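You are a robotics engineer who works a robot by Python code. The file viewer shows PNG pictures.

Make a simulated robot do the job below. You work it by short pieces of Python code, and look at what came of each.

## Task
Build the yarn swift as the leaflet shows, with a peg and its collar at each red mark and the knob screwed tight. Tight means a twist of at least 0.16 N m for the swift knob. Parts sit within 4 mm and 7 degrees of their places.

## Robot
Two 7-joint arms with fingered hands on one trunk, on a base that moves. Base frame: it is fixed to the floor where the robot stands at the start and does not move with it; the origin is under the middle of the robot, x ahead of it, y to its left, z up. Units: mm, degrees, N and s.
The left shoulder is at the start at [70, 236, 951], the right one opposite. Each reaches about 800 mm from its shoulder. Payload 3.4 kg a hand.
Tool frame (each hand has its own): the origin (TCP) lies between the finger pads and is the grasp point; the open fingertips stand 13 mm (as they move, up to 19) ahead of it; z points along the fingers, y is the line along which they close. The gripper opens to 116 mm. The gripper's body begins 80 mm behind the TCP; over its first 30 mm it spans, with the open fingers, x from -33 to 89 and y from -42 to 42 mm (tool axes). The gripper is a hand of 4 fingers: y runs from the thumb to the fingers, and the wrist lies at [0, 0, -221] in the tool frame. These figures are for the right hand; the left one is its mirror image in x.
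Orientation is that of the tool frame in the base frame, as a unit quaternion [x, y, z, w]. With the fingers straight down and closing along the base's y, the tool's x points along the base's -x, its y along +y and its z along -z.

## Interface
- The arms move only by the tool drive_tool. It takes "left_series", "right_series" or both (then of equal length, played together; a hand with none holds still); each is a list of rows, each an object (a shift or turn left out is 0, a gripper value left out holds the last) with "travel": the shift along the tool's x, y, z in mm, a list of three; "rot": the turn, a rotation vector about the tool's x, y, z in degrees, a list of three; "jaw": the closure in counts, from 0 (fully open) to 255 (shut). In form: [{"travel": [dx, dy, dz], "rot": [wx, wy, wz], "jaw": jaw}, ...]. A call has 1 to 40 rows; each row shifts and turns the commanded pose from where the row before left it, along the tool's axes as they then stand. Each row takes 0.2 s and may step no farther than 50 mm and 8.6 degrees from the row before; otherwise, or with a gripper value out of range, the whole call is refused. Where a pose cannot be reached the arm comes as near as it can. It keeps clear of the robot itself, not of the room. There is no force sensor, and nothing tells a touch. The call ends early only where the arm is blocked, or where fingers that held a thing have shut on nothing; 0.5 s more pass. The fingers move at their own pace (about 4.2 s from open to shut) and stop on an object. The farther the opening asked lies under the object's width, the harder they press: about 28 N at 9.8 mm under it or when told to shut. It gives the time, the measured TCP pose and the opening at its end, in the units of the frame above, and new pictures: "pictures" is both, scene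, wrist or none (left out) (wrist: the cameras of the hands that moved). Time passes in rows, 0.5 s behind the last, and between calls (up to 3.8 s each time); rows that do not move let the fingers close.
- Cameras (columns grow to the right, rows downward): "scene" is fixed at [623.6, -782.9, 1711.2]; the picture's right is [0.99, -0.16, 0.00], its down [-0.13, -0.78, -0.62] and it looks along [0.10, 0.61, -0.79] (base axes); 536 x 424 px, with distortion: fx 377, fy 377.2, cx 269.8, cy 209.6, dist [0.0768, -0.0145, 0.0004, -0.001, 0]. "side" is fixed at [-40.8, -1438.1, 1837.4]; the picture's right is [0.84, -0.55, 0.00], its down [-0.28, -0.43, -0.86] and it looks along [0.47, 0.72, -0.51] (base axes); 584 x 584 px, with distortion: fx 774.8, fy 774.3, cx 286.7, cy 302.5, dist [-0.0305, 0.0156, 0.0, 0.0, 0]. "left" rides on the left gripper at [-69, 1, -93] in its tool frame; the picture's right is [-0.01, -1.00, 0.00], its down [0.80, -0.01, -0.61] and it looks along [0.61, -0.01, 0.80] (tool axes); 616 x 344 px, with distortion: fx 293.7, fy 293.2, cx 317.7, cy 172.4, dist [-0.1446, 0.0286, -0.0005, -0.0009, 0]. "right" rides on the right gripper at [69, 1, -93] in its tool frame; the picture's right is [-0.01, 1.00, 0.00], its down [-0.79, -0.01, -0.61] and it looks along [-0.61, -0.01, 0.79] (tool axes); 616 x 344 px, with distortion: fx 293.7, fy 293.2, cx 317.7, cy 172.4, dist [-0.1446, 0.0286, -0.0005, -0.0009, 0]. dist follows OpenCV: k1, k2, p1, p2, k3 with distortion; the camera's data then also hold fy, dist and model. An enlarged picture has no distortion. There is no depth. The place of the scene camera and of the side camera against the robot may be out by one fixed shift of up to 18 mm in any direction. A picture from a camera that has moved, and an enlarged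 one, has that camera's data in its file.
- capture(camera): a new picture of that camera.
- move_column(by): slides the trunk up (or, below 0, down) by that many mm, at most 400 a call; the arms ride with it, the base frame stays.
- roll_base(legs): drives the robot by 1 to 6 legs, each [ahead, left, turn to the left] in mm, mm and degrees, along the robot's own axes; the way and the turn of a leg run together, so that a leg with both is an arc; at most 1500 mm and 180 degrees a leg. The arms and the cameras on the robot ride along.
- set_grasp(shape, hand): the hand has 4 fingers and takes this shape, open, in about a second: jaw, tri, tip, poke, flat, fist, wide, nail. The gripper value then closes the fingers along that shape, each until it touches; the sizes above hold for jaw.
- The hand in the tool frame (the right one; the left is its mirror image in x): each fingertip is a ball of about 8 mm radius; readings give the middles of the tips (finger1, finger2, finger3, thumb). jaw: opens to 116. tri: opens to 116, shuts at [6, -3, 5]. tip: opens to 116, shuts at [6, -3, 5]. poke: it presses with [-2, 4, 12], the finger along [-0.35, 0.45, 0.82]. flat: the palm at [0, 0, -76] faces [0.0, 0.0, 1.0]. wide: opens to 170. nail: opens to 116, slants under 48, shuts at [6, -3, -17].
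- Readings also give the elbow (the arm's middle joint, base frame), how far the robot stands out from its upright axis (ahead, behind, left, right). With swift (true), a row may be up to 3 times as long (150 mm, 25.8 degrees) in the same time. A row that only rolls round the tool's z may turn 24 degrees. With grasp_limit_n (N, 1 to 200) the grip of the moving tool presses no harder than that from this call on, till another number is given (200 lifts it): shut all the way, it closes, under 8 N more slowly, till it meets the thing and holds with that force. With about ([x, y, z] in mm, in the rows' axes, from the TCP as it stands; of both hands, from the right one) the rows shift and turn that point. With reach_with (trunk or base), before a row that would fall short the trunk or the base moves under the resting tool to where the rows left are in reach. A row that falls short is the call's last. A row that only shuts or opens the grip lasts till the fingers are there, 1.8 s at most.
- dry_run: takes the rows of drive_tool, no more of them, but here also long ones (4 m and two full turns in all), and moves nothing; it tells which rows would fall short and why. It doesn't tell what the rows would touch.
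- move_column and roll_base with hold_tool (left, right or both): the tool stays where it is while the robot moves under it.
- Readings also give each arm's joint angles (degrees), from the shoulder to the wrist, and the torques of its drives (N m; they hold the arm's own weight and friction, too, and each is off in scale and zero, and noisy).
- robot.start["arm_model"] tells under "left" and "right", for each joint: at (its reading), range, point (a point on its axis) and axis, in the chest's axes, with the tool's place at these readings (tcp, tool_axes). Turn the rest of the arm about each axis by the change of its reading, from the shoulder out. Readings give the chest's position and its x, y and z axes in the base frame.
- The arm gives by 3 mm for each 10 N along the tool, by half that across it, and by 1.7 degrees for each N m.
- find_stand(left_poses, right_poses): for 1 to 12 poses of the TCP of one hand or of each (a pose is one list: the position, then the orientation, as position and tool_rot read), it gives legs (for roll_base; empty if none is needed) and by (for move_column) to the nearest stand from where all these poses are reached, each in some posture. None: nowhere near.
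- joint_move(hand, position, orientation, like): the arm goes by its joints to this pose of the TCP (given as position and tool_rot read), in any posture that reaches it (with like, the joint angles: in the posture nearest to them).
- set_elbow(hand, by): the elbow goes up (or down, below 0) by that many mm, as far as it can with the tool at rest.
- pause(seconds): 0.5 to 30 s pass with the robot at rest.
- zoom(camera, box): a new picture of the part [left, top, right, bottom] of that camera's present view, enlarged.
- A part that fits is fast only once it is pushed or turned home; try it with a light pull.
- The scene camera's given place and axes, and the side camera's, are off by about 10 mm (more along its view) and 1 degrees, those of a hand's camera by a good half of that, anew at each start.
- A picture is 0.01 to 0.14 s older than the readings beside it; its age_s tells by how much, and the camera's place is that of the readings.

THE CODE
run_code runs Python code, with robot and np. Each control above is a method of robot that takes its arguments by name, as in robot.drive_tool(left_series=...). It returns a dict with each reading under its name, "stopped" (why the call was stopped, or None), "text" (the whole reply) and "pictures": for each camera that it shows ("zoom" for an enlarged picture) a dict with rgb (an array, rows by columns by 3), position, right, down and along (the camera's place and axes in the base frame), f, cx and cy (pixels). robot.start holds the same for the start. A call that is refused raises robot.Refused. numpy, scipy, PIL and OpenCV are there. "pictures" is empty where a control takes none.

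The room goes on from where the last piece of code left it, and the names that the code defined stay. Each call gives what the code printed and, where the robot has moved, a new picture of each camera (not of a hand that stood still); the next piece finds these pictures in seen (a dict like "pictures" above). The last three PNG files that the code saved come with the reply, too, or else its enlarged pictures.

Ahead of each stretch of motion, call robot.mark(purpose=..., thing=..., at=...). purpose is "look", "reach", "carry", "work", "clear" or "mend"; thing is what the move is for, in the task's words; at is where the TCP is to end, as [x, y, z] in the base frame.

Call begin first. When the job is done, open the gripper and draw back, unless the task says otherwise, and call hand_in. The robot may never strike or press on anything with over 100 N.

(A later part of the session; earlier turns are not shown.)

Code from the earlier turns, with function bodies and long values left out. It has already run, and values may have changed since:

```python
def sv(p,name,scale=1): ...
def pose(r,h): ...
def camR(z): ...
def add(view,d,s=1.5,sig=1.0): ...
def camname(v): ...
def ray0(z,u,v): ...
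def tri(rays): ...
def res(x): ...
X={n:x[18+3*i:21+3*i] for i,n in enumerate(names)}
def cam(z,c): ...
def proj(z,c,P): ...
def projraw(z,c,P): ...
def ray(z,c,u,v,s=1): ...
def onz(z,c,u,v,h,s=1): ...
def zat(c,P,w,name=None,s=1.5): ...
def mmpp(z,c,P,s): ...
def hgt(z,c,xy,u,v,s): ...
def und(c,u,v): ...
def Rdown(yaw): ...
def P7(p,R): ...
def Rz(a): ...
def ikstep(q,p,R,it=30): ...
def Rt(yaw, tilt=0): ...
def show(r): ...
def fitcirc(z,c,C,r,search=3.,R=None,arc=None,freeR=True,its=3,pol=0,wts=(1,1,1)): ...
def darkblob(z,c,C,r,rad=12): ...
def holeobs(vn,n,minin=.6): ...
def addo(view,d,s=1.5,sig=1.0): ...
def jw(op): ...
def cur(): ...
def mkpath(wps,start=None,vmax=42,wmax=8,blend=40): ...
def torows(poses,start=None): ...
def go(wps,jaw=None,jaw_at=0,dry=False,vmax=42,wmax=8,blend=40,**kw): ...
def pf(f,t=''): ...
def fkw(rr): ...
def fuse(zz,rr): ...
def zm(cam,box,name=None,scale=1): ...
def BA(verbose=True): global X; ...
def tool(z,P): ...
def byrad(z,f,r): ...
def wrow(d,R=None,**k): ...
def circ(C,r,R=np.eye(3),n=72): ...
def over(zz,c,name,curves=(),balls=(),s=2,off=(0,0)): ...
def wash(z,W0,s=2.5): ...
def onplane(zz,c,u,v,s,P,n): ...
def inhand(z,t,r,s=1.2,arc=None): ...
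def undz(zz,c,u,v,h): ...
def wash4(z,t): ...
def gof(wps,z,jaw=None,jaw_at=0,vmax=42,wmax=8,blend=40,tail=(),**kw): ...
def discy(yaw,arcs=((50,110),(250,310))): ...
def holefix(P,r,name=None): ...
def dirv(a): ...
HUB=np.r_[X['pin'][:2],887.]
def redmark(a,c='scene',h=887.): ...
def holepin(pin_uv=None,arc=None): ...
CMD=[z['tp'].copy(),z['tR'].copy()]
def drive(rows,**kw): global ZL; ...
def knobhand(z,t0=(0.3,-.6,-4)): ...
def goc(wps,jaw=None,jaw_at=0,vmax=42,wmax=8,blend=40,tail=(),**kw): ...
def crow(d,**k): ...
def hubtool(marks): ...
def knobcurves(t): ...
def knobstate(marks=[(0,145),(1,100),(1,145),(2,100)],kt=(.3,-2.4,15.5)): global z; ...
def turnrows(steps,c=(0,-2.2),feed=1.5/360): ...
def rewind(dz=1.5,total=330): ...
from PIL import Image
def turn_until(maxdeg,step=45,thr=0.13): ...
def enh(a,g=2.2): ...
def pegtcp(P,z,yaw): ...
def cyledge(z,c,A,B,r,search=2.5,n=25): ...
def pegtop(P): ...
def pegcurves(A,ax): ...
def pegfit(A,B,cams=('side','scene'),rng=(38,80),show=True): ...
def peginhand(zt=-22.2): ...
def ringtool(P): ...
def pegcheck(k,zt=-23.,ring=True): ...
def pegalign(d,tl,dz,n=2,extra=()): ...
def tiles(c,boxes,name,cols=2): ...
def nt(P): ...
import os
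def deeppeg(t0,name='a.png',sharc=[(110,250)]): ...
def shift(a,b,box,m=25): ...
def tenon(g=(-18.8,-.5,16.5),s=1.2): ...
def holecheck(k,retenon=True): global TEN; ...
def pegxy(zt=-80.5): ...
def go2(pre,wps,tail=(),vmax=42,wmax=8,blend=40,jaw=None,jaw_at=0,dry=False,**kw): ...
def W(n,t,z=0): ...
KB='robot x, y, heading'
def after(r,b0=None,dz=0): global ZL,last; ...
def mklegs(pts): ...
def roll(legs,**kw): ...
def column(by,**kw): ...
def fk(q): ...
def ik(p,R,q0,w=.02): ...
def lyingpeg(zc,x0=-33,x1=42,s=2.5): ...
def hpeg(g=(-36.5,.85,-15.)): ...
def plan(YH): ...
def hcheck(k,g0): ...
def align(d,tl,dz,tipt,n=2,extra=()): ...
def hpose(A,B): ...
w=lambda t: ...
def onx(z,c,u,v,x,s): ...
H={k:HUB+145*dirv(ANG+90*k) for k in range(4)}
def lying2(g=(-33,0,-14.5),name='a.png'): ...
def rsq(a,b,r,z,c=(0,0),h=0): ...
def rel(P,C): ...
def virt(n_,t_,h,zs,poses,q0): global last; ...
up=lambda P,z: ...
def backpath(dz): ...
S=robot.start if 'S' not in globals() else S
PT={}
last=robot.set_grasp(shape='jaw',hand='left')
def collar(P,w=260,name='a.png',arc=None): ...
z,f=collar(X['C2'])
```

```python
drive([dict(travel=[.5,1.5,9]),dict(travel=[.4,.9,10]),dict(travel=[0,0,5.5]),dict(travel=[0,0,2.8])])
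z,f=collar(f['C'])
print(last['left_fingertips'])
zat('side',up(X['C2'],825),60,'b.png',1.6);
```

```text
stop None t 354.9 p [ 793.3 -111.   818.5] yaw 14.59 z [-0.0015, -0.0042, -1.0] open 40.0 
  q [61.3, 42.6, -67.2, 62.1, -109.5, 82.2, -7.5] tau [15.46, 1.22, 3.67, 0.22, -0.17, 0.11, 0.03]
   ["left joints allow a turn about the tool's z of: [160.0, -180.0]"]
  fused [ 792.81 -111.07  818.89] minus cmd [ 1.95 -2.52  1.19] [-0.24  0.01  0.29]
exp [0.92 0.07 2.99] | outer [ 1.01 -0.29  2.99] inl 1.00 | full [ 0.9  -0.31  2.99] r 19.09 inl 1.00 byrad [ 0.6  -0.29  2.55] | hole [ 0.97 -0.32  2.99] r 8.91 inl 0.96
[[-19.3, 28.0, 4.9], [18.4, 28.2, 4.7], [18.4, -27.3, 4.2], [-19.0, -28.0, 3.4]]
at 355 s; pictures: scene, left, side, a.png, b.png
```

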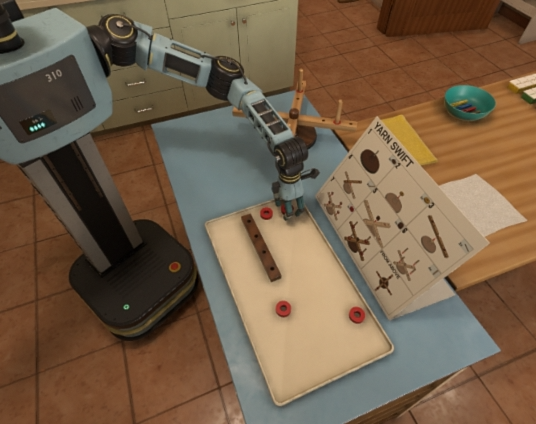

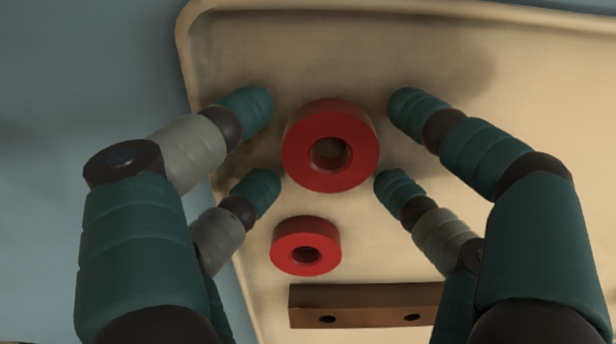

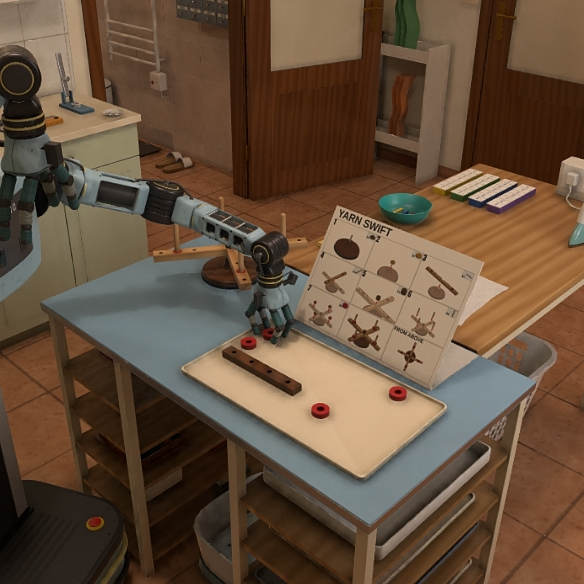

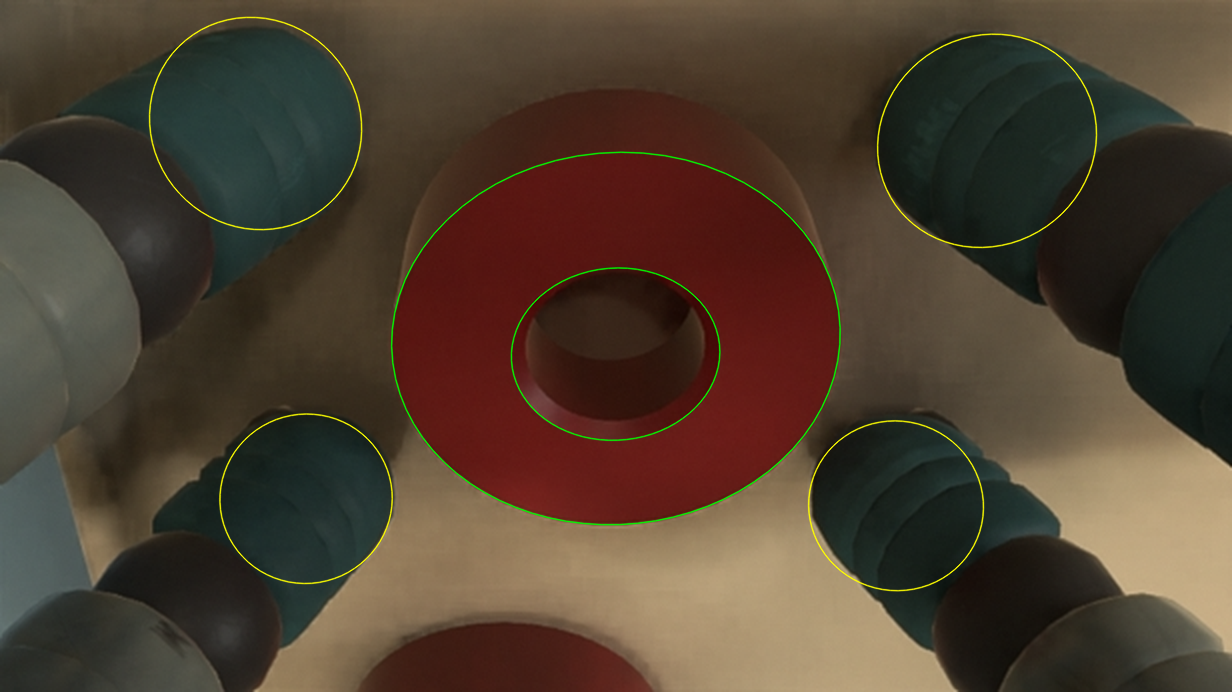

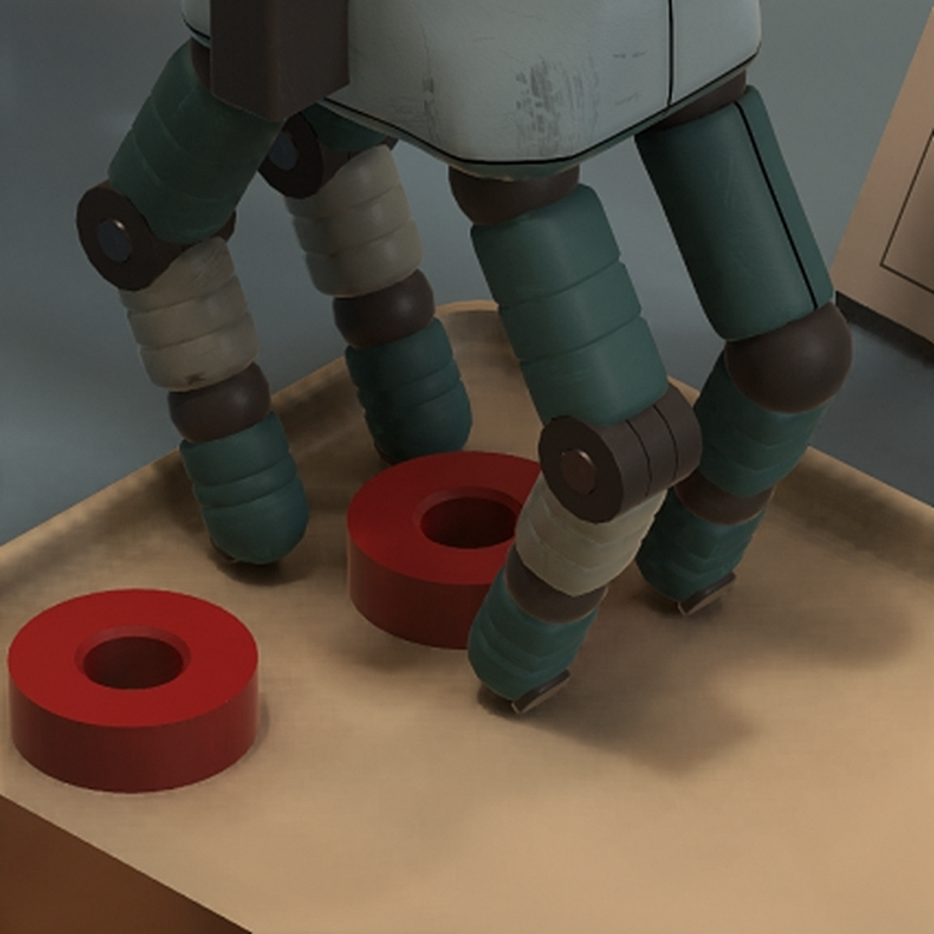

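```python
drive([dict(jaw=255)],grasp_limit_n=8)
print(last['left_fingertips'],last['left_opening'])
z,f=collar(f['C'])
zat('side',up(X['C2'],825),60,'b.png',1.6);
```

```text
stop None t 357.0 p [ 793.5 -110.7  818.1] yaw 14.48 z [0.0003, -0.002, -1.0] open 16.7 
  q [61.4, 42.3, -67.3, 61.6, -109.6, 82.3, -7.6] tau [16.11, 1.5, 3.78, 0.46, -0.16, -0.26, 0.02]
   ["left joints allow a turn about the tool's z of: [160.0, -180.0]"]
  fused [ 793.02 -110.75  818.47] minus cmd [ 2.16 -2.2   0.77] [-0.11 -0.07  0.27]
[[-18.4, 17.4, 4.4], [18.7, 18.5, 4.1], [18.5, -12.7, 4.5], [-18.3, -12.1, 4.0]] 16.7
exp [ 1.19 -0.58  2.58] | outer [1.6  2.73 2.58] inl 0.72 | full [1.44 2.81 2.58] r 19.15 inl 0.83 byrad [0.93 2.82 1.83] | hole [1.71 2.7  2.58] r 8.77 inl 0.84
at 357 s; pictures: scene, left, side, a.png, b.png
```

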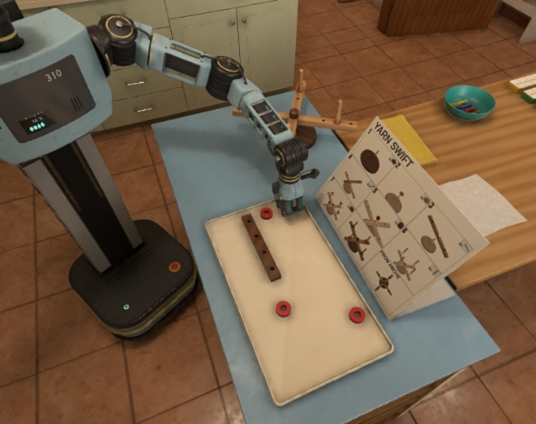

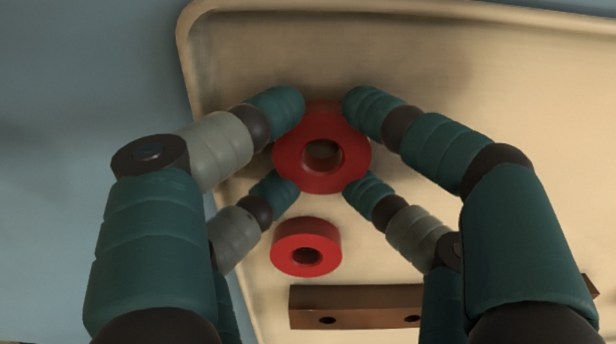

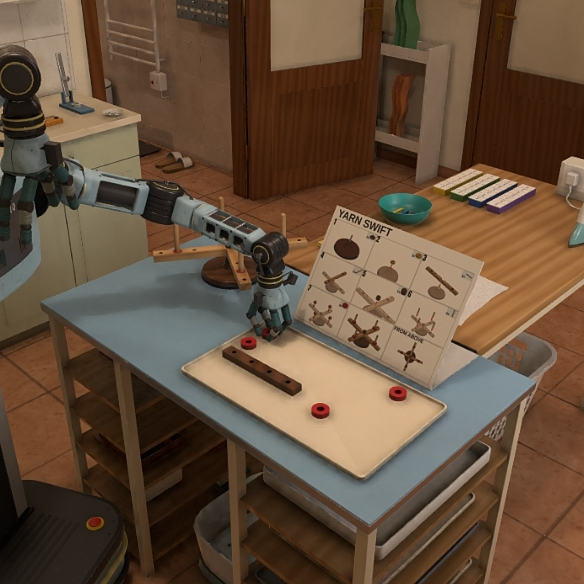

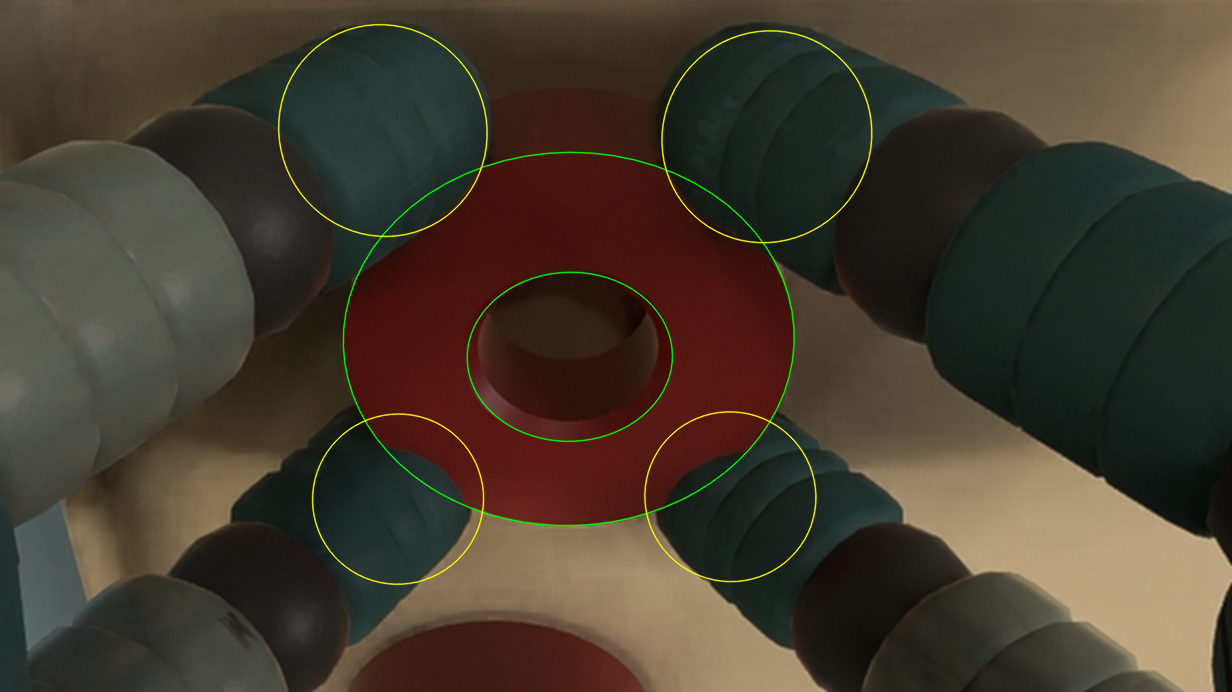

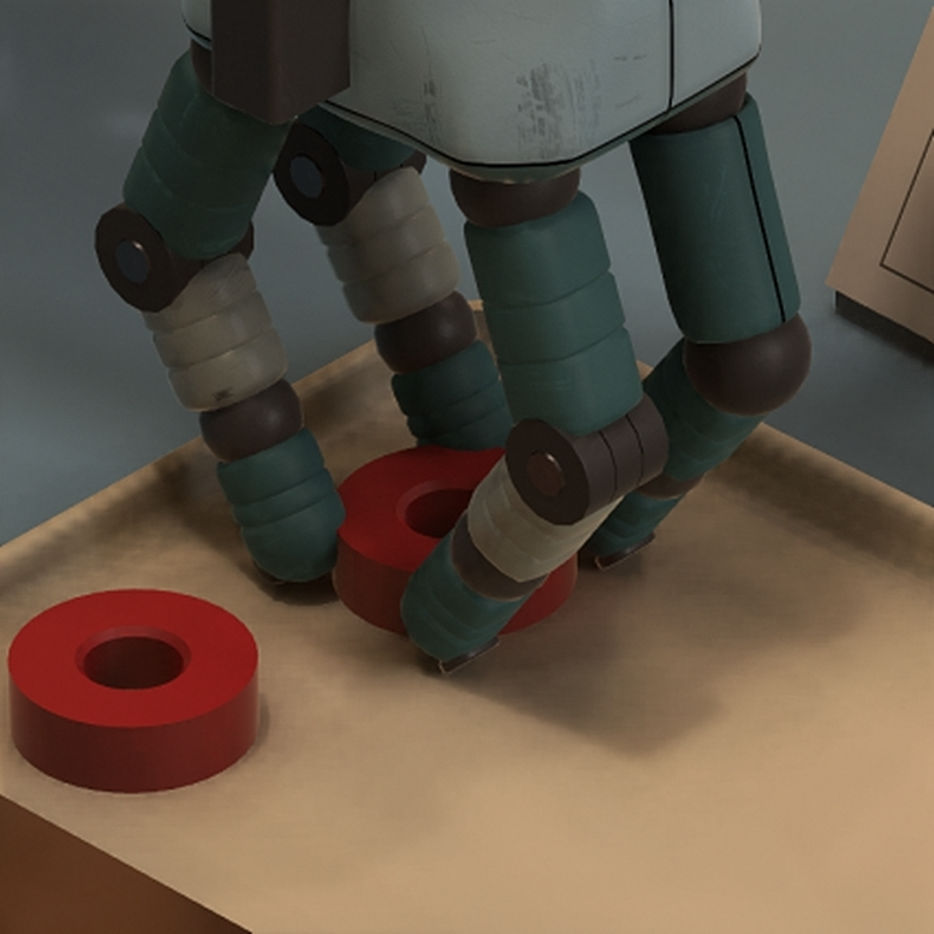

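```python
robot.mark(purpose='carry',thing='collar',at=[921.,354.,905.])
z0=z;tC=tool(z,byrad(z,f,19))
drive([dict(travel=[0,0,-4]),dict(travel=[0,0,-8])])
def held(t,name='a.png'):
    z,f=collar(ZL['tp']+ZL['tR']@t,name=name);return z,tool(z,byrad(z,f,19))
z,tC=held(tC);print(last['left_fingertips'])
zat('side',ZL['tp'],60,'b.png',1.6);
```

```text
stop None t 358.0 p [ 791.6 -110.4  831.8] yaw 14.14 z [0.0025, -0.0037, -1.0] open 16.6 
  q [62.2, 43.4, -67.0, 63.8, -109.2, 83.7, -7.2] tau [18.31, 1.78, 4.39, 0.39, -0.13, 0.25, 0.0]
   ["left joints allow a turn about the tool's z of: [160.0, -180.0]"]
  fused [ 790.71 -110.41  830.64] minus cmd [-0.15 -1.86  0.94] [-0.25 -0.07 -0.16]
exp [0.93 2.82 1.83] | outer [0.94 2.75 1.83] inl 0.81 | full [0.96 2.77 1.83] r 18.99 inl 0.78 byrad [0.99 2.77 1.89] | hole [1.27 2.69 1.83] r 8.66 inl 0.83
[[-18.4, 17.4, 4.4], [18.7, 18.5, 4.1], [18.5, -12.7, 4.5], [-18.3, -12.1, 4.0]]
at 358 s; pictures: scene, left, side, a.png, b.png
```

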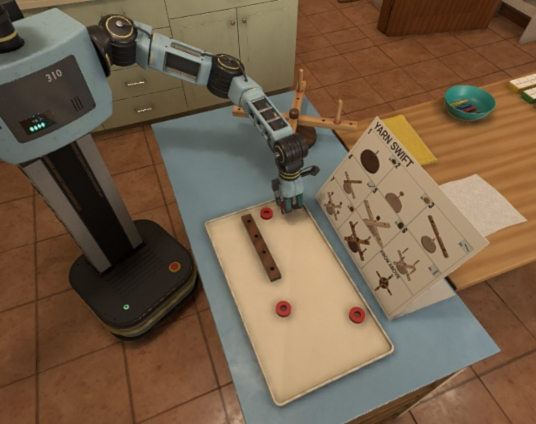

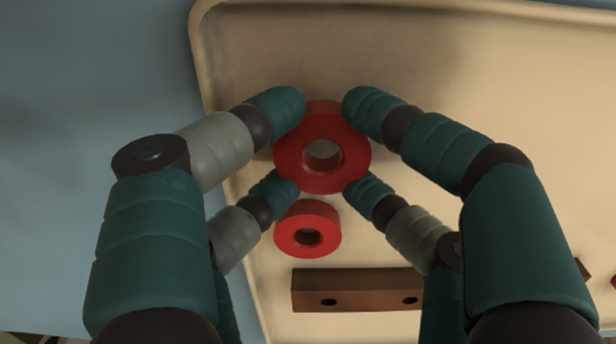

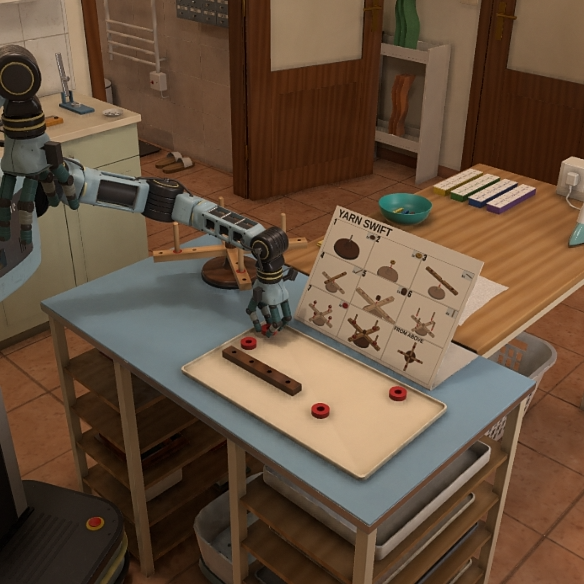

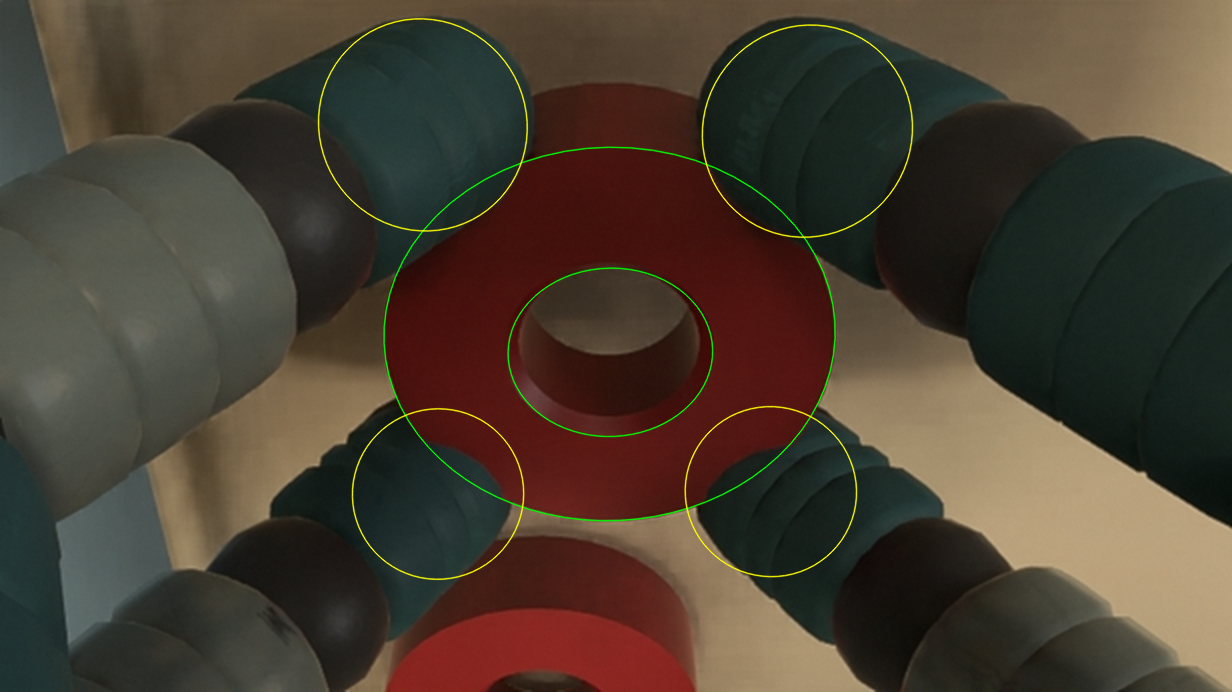

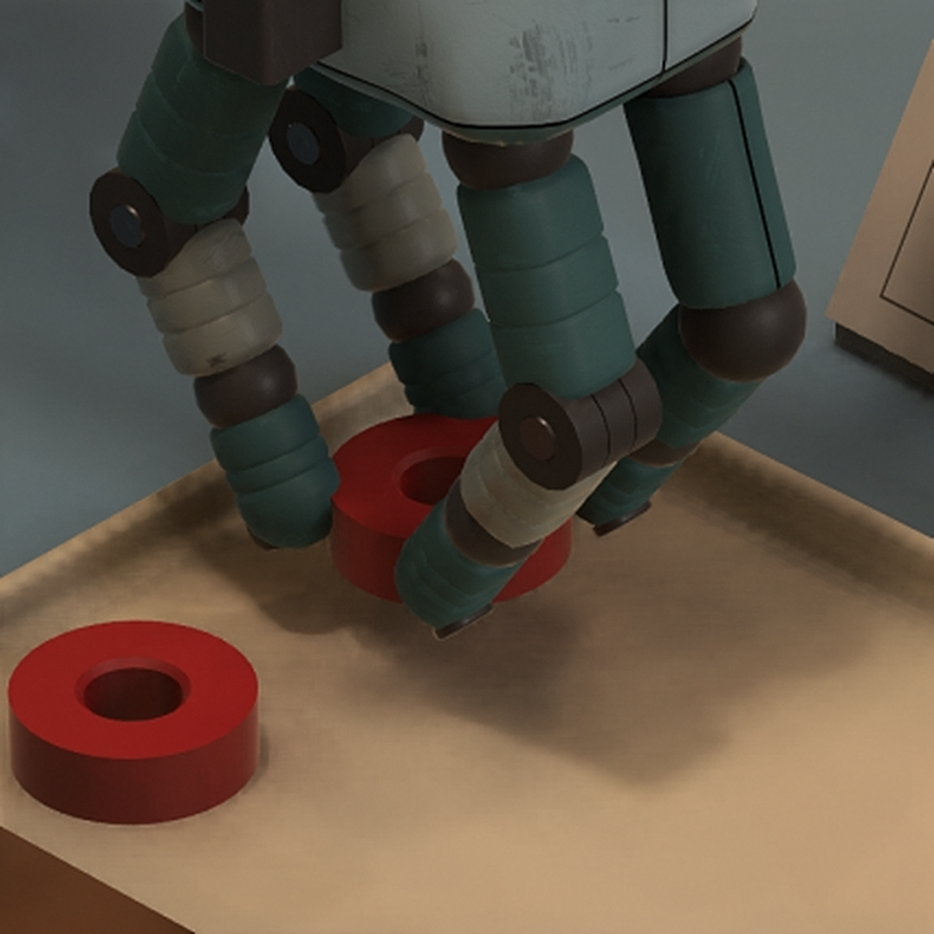

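```python
R1=Rt(-19.5);o=R1@np.r_[tC[:2],0]
Pk=np.array([921.3,354.3,970.])
go2([dict(travel=[0,0,-8])],[(up(CMD[0],1030),Rt(5)),(up(Pk-o,1040),R1)],blend=70,vmax=40)
z,tC=held(tC)
print(tool(z,Pk))
zat('left',Pk,140,'b.png',2);
```

```text
stop None t 363.2 p [ 920.8  349.3 1038.3] yaw -19.23 z [0.0013, -0.0043, -1.0] open 16.5 
  q [68.3, 93.7, -53.7, 52.5, -97.7, 102.2, -99.5] tau [5.88, 3.95, 4.42, 0.02, -0.12, 0.26, 0.04]
   ["left joints allow a turn about the tool's z of: [70.0, -270.0]"]
  fused [ 921.73  349.46 1038.13] minus cmd [ 0.42 -1.9  -1.87] [-0.26 -0.03  0.22]
20 [[-19.9, 15.9, 4.6], [18.7, 18.5, 4.1], [19.4, -13.9, 3.4], [-18.3, -12.1, 4.0]]
exp [0.99 2.77 1.89] | outer [0.96 2.68 1.89] inl 0.84 | full [1.03 2.66 1.89] r 18.98 inl 0.78 byrad [1.09 2.66 1.97] | hole [1.39 2.46 1.89] r 8.62 inl 0.73
[ 2.15  4.7  68.11]
at 363 s; pictures: scene, left, side, a.png, b.png
```

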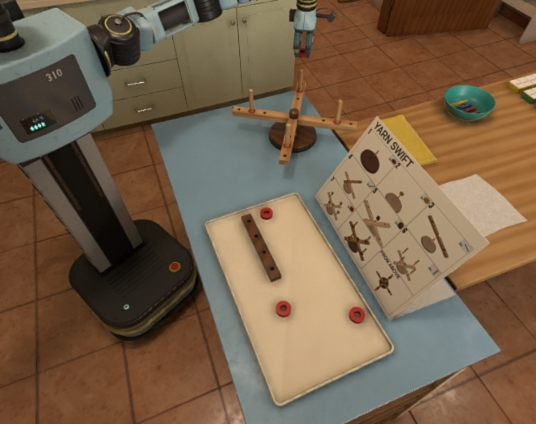

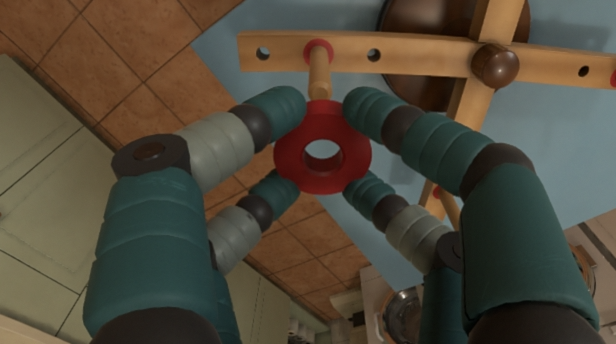

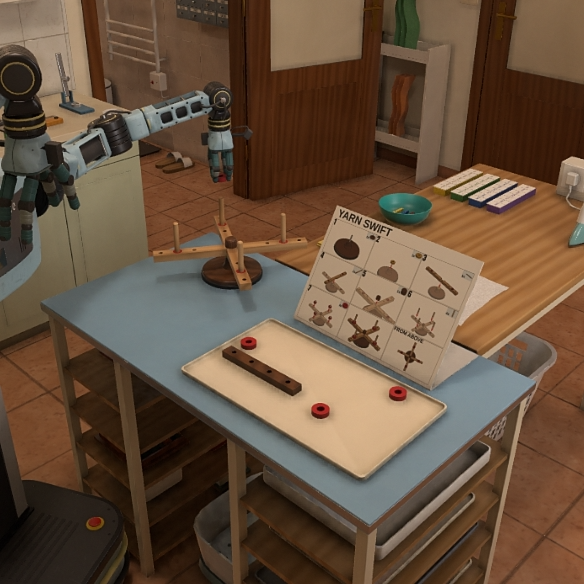

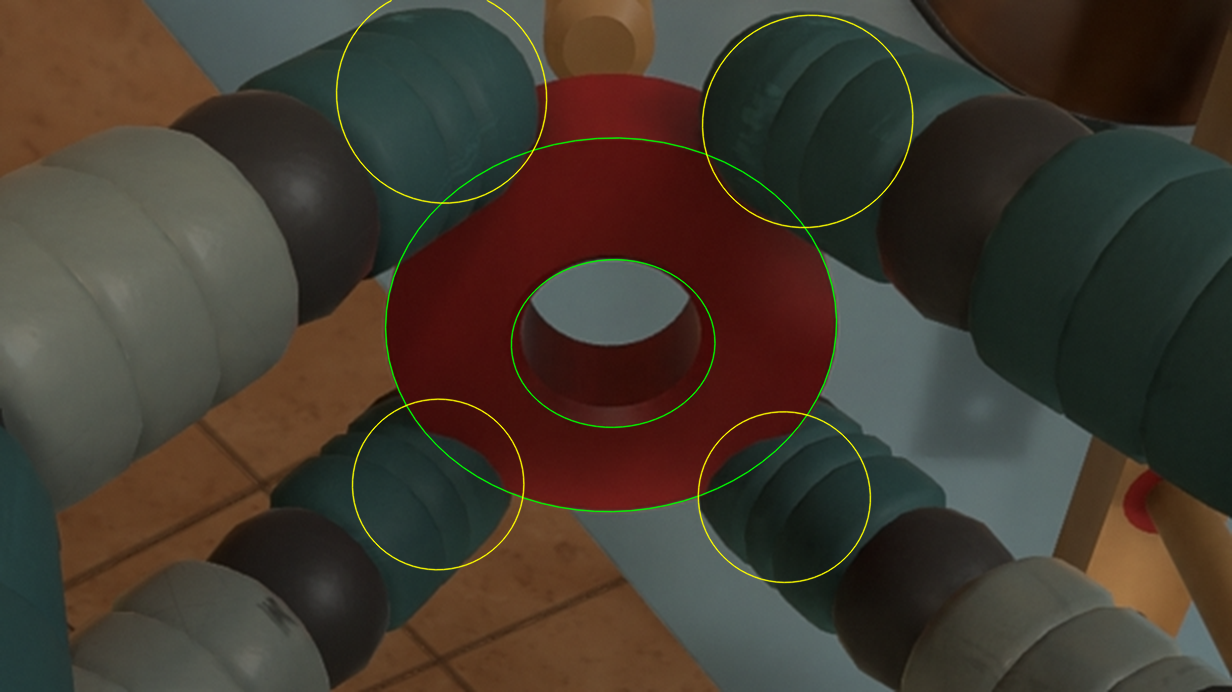

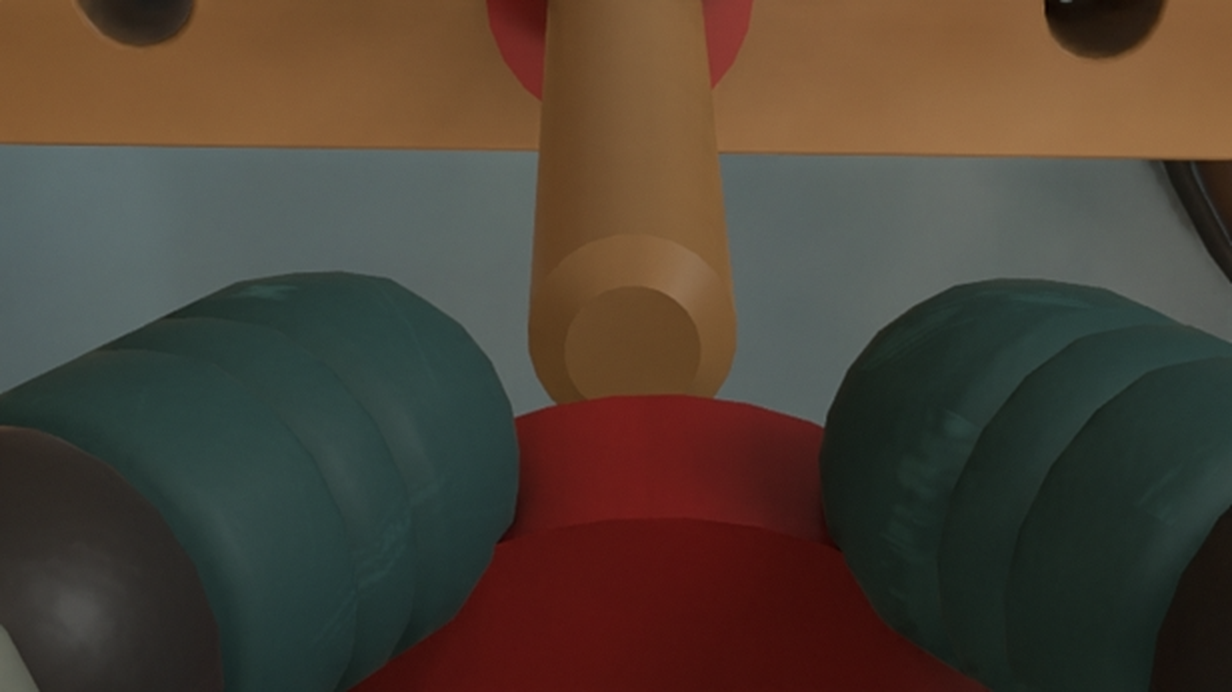

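```python
def pegmeas(P,F=None,top=True):
    F=P-[0,0,83] if F is None else F
    z=zat('left',(P+F)/2 if top else F,170);cv=[];out={}
    if top:
        f=fitcirc(z,'left',P-[0,0,2.4],7,3,R=z['tR'],arc=[(50,310)],freeR=False)
        f=fitcirc(z,'left',f['C'],7,.8,R=z['tR'],arc=[(50,310)])
        f2=fitcirc(z,'left',f['C']+[0,0,2.4],4.55,.8,R=z['tR'],arc=[(50,310)])
        print('chamfer',tool(z,f['C']),'r %.2f inl %.2f'%(f['r'],f['inl']),'| top',tool(z,f2['C']),'r %.2f inl %.2f'%(f2['r'],f2['inl']))
        cv+=[circ(f['C'],f['r']),circ(f2['C'],f2['r'])];out['top']=f2['C']
    g=fitcirc(z,'left',F,13,3,R=z['tR'],arc=[(45,315)],pol=-1,wts=(1,-1.6,.6),freeR=False)
    g=fitcirc(z,'left',g['C'],13,1,R=z['tR'],arc=[(45,315)],pol=-1,wts=(1,-1.6,.6))
    print('foot',tool(z,g['C']),'r %.2f inl %.2f'%(g['r'],g['inl']));cv.append(circ(g['C'],g['r']));out['foot']=g['C']
    over(z,'left','a.png',cv,s=2);out['z']=z
    return out
m=pegmeas(Pk);print(m['top'],m['foot'])
def fixedcheck(m,tC,w=60):
    Cw=ZL['tp']+ZL['tR']@tC;ims=[]
    for c in('side','scene'):
        zz=zat(c,(m['top']+Cw)/2-[0,0,15],w)
        over(zz,c,'t.png',[circ(m['top'],4.55),circ(m['top']-[0,0,2.4],7),circ(m['foot'],13),circ(Cw,19),circ(Cw-[0,0,12],19)],s=800/zz['rgb'].shape[0]);ims.append(np.array(Image.open('t.png'))[:799])
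    os.remove('t.png');Image.fromarray(np.hstack(ims)).save('b.png')
import os
fixedcheck(m,tC,70)
```

```text
chamfer [ 2.39  3.25 70.51] r 7.06 inl 0.91 | top [ 2.49  3.25 68.11] r 4.55 inl 0.97
foot [  1.85   4.   151.11] r 12.46 inl 1.00
[920.5  353.04 970.01] [921.39 353.18 887.01]
at 363 s; pictures: a.png, b.png
```

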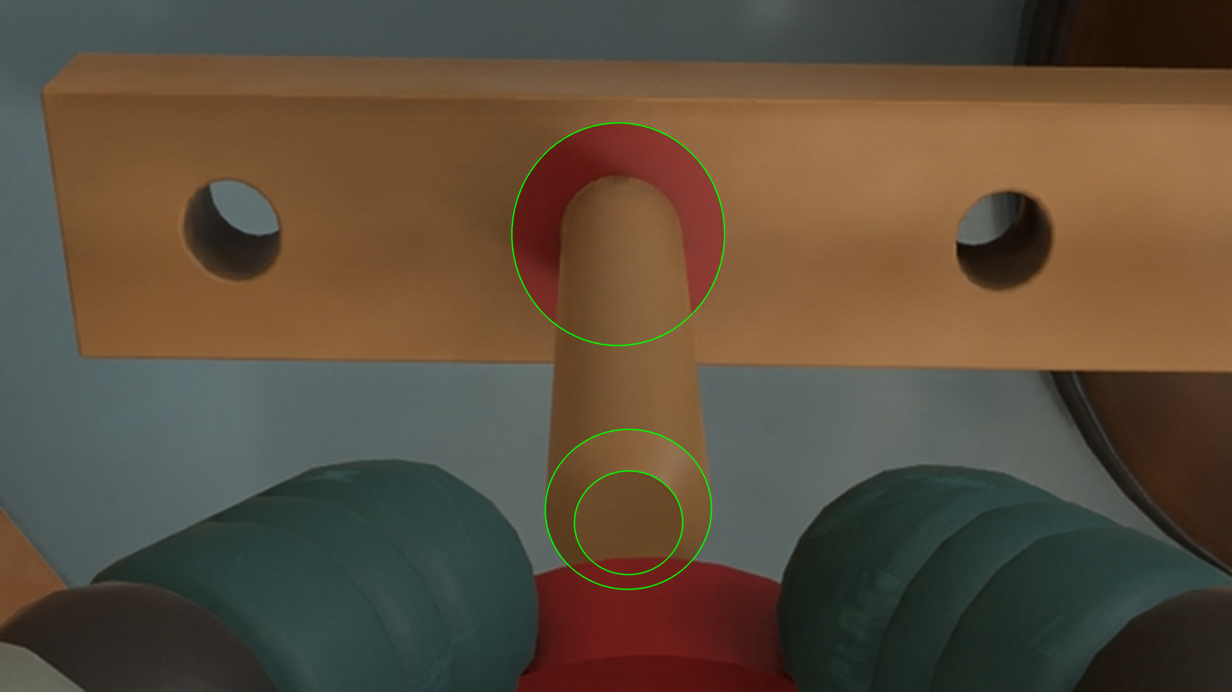

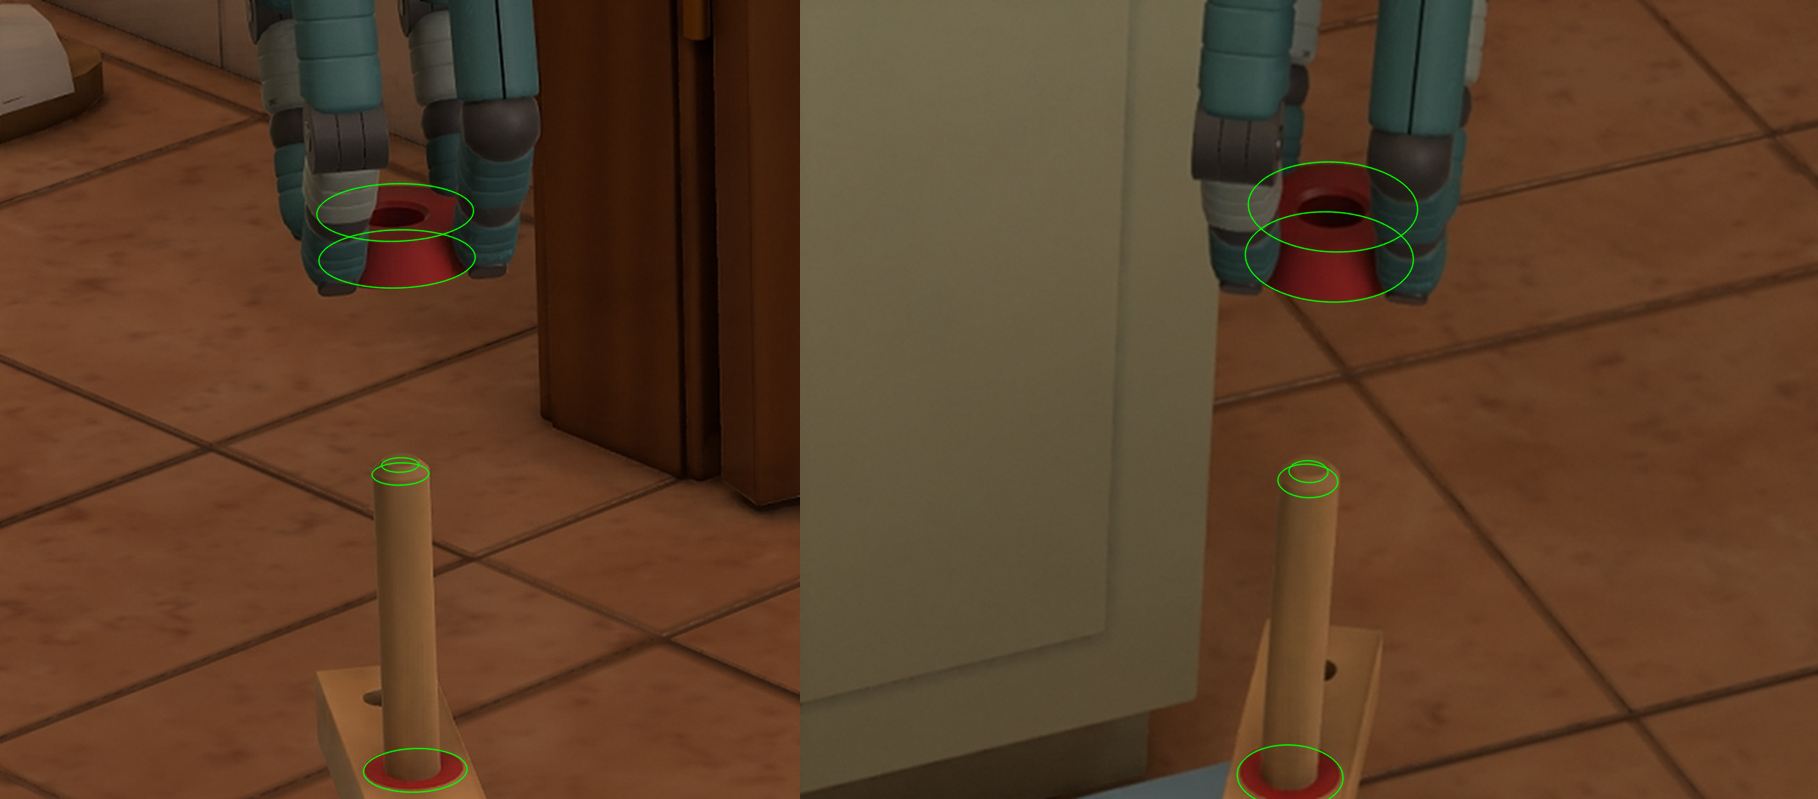

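```python
def ease(d,fr=(.15,.3,.3,.18,.07)): return [dict(travel=[float(a) for a in np.array(d)*s]) for s in fr]
drive(ease([1.1,.6,50.5]))
m2=pegmeas(m['top'],m['foot'],top=False)
print('top now',tool(m2['z'],m2['foot']+m['top']-m['foot']),'collar',tC)
fixedcheck(m,tC,60)
zat('left',ZL['tp']+ZL['tR']@tC,140,'c.png',2);
```

```text
stop None t 364.8 p [920.4 350.8 989.1] yaw -19.11 z [0.0013, -0.0043, -1.0] open 16.6 
  q [62.7, 96.4, -62.5, 55.2, -87.5, 91.8, -98.4] tau [5.52, 4.28, 4.54, -0.78, -0.19, 0.21, 0.01]
   ["left joints allow a turn about the tool's z of: [70.0, -270.0]"]
  fused [920.36 351.24 988.91] minus cmd [-0.12 -1.05 -0.59] [-0.3   0.03  0.36]
foot [  0.03   2.88 101.89] r 12.45 inl 1.00
top now [ 0.73  2.04 18.89] collar [1.09 2.66 1.97]
at 365 s; pictures: scene, left, side, a.png, b.png, c.png
```

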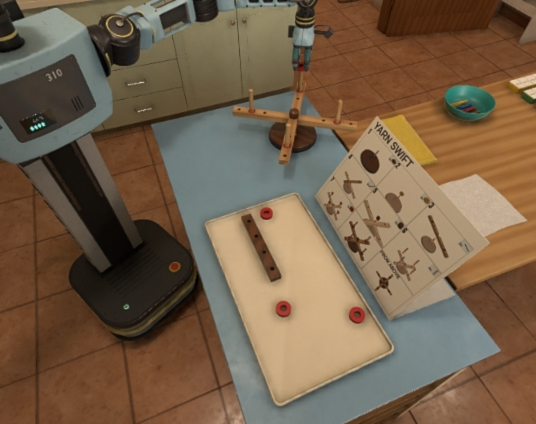

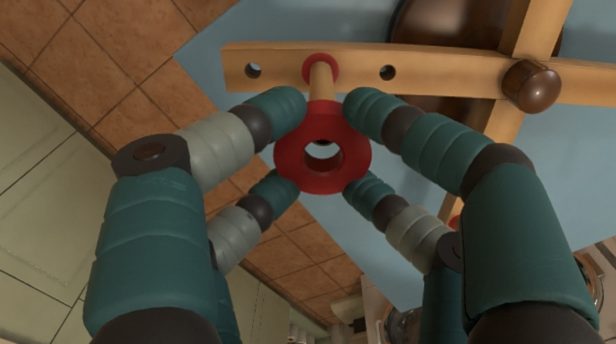

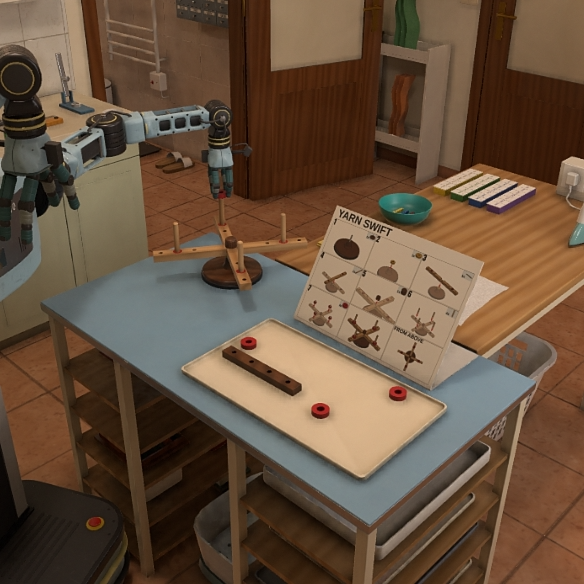

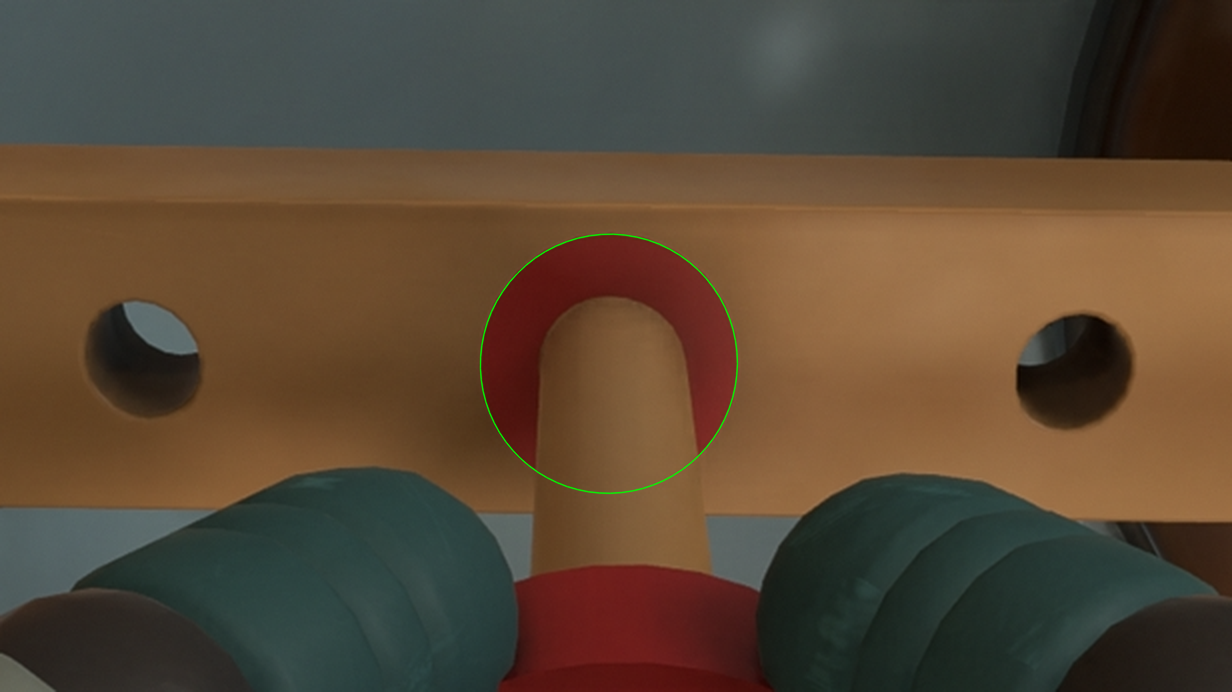

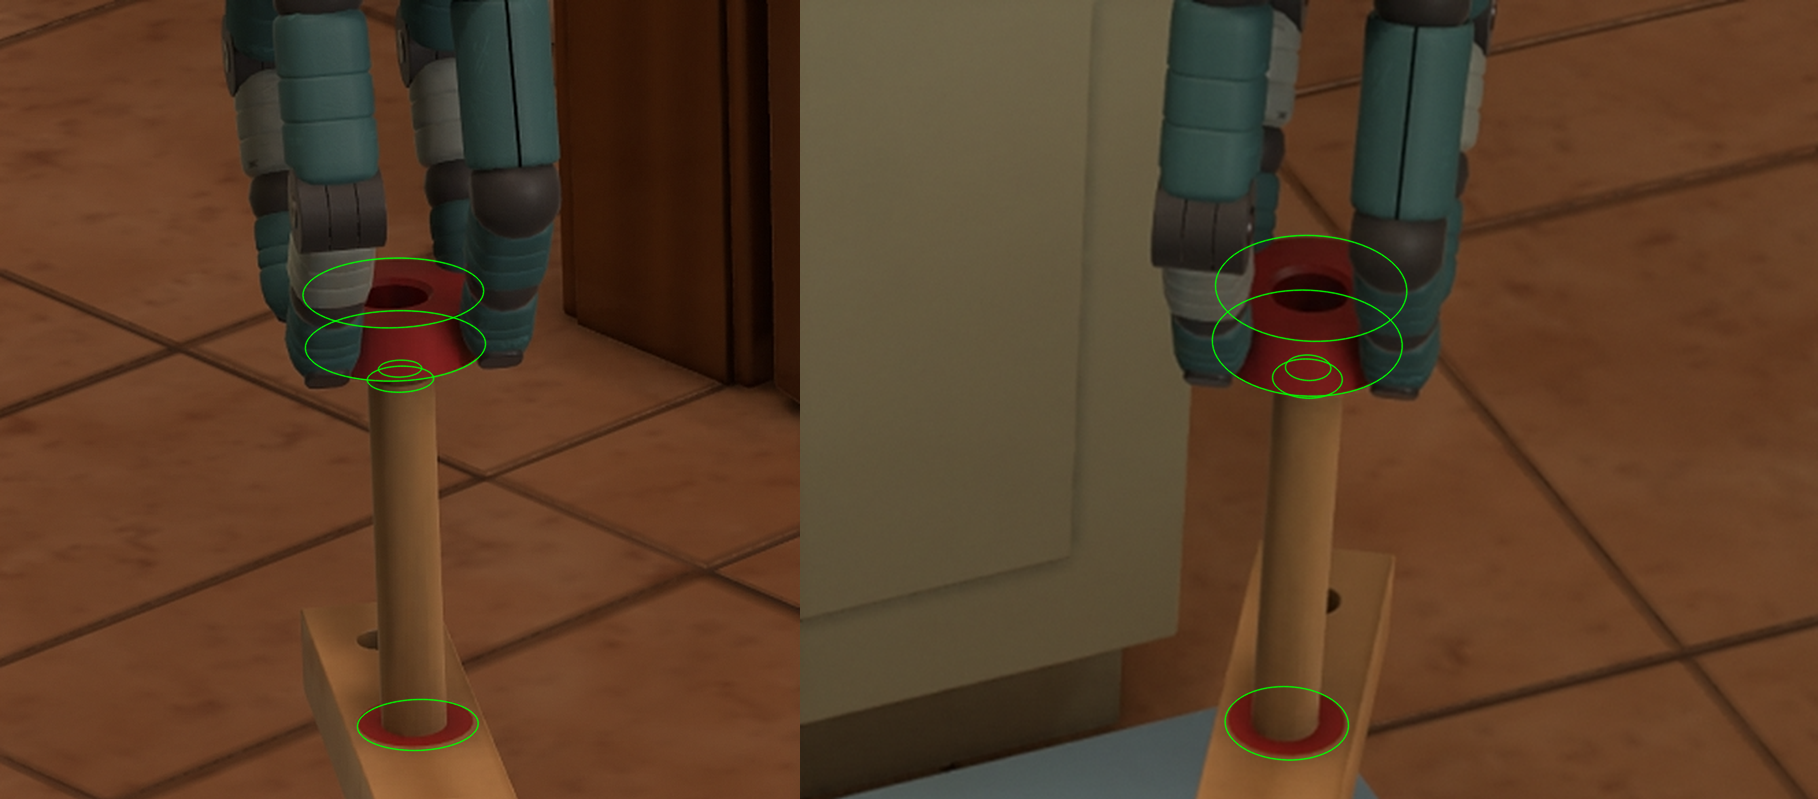

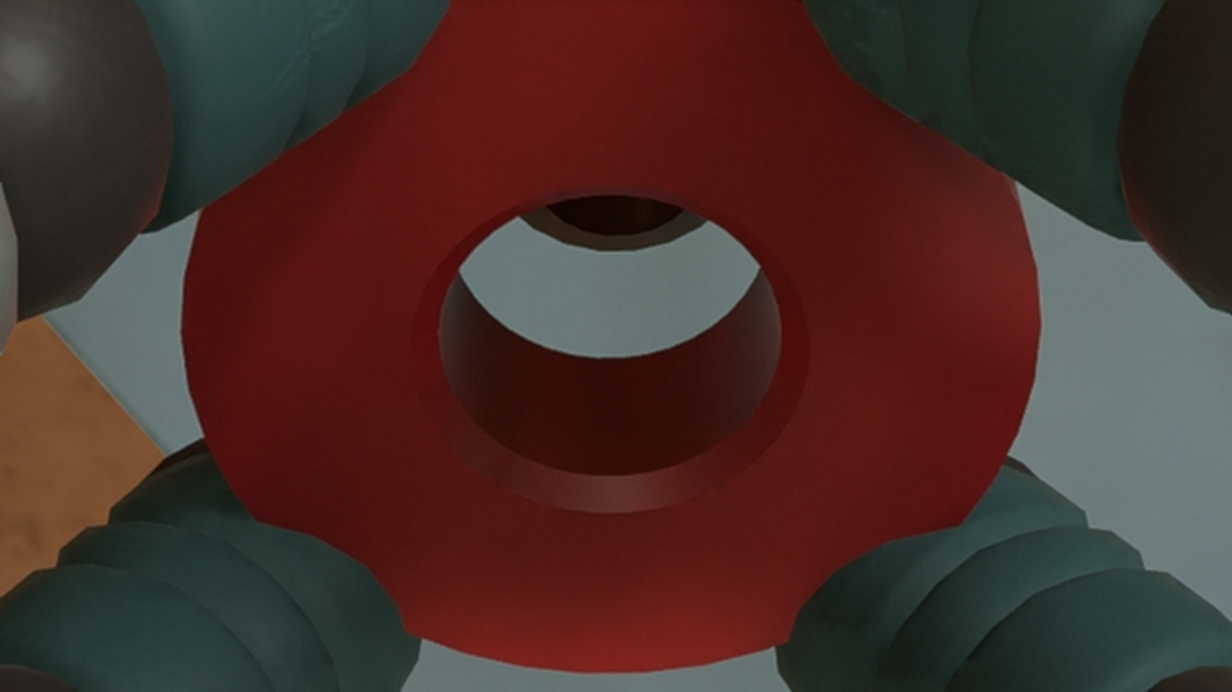

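```python
drive([dict(travel=[-.2,-.4,3]),dict(travel=[0,0,4]),dict(travel=[0,0,5]),dict(travel=[0,0,8])])
z,tC2=held(tC,'c.png')
m2=pegmeas(m['top'],m['foot'],top=False)
fixedcheck(m,tC,60)
```

```text
stop None t 366.3 p [921.2 350.8 966.9] yaw -19.11 z [-0.0007, -0.0039, -1.0] open 16.5 
  q [60.8, 96.5, -65.7, 55.5, -84.5, 87.8, -98.3] tau [5.1, 4.59, 4.65, -1.19, -0.23, 0.27, -0.01]
   ["left joints allow a turn about the tool's z of: [70.0, -270.0]"]
  fused [921.54 350.01 965.87] minus cmd [ 1.01 -1.83 -3.63] [-0.28  0.06  0.34]
exp [1.09 2.66 1.97] | outer [1.   2.61 1.97] inl 0.84 | full [1.13 2.62 1.97] r 18.96 inl 0.81 byrad [1.28 2.61 2.18] | hole [1.18 2.63 1.97] r 8.85 inl 0.92
foot [-0.38  3.23 78.85] r 12.35 inl 1.00
at 366 s; pictures: scene, left, side, c.png, a.png, b.png
```

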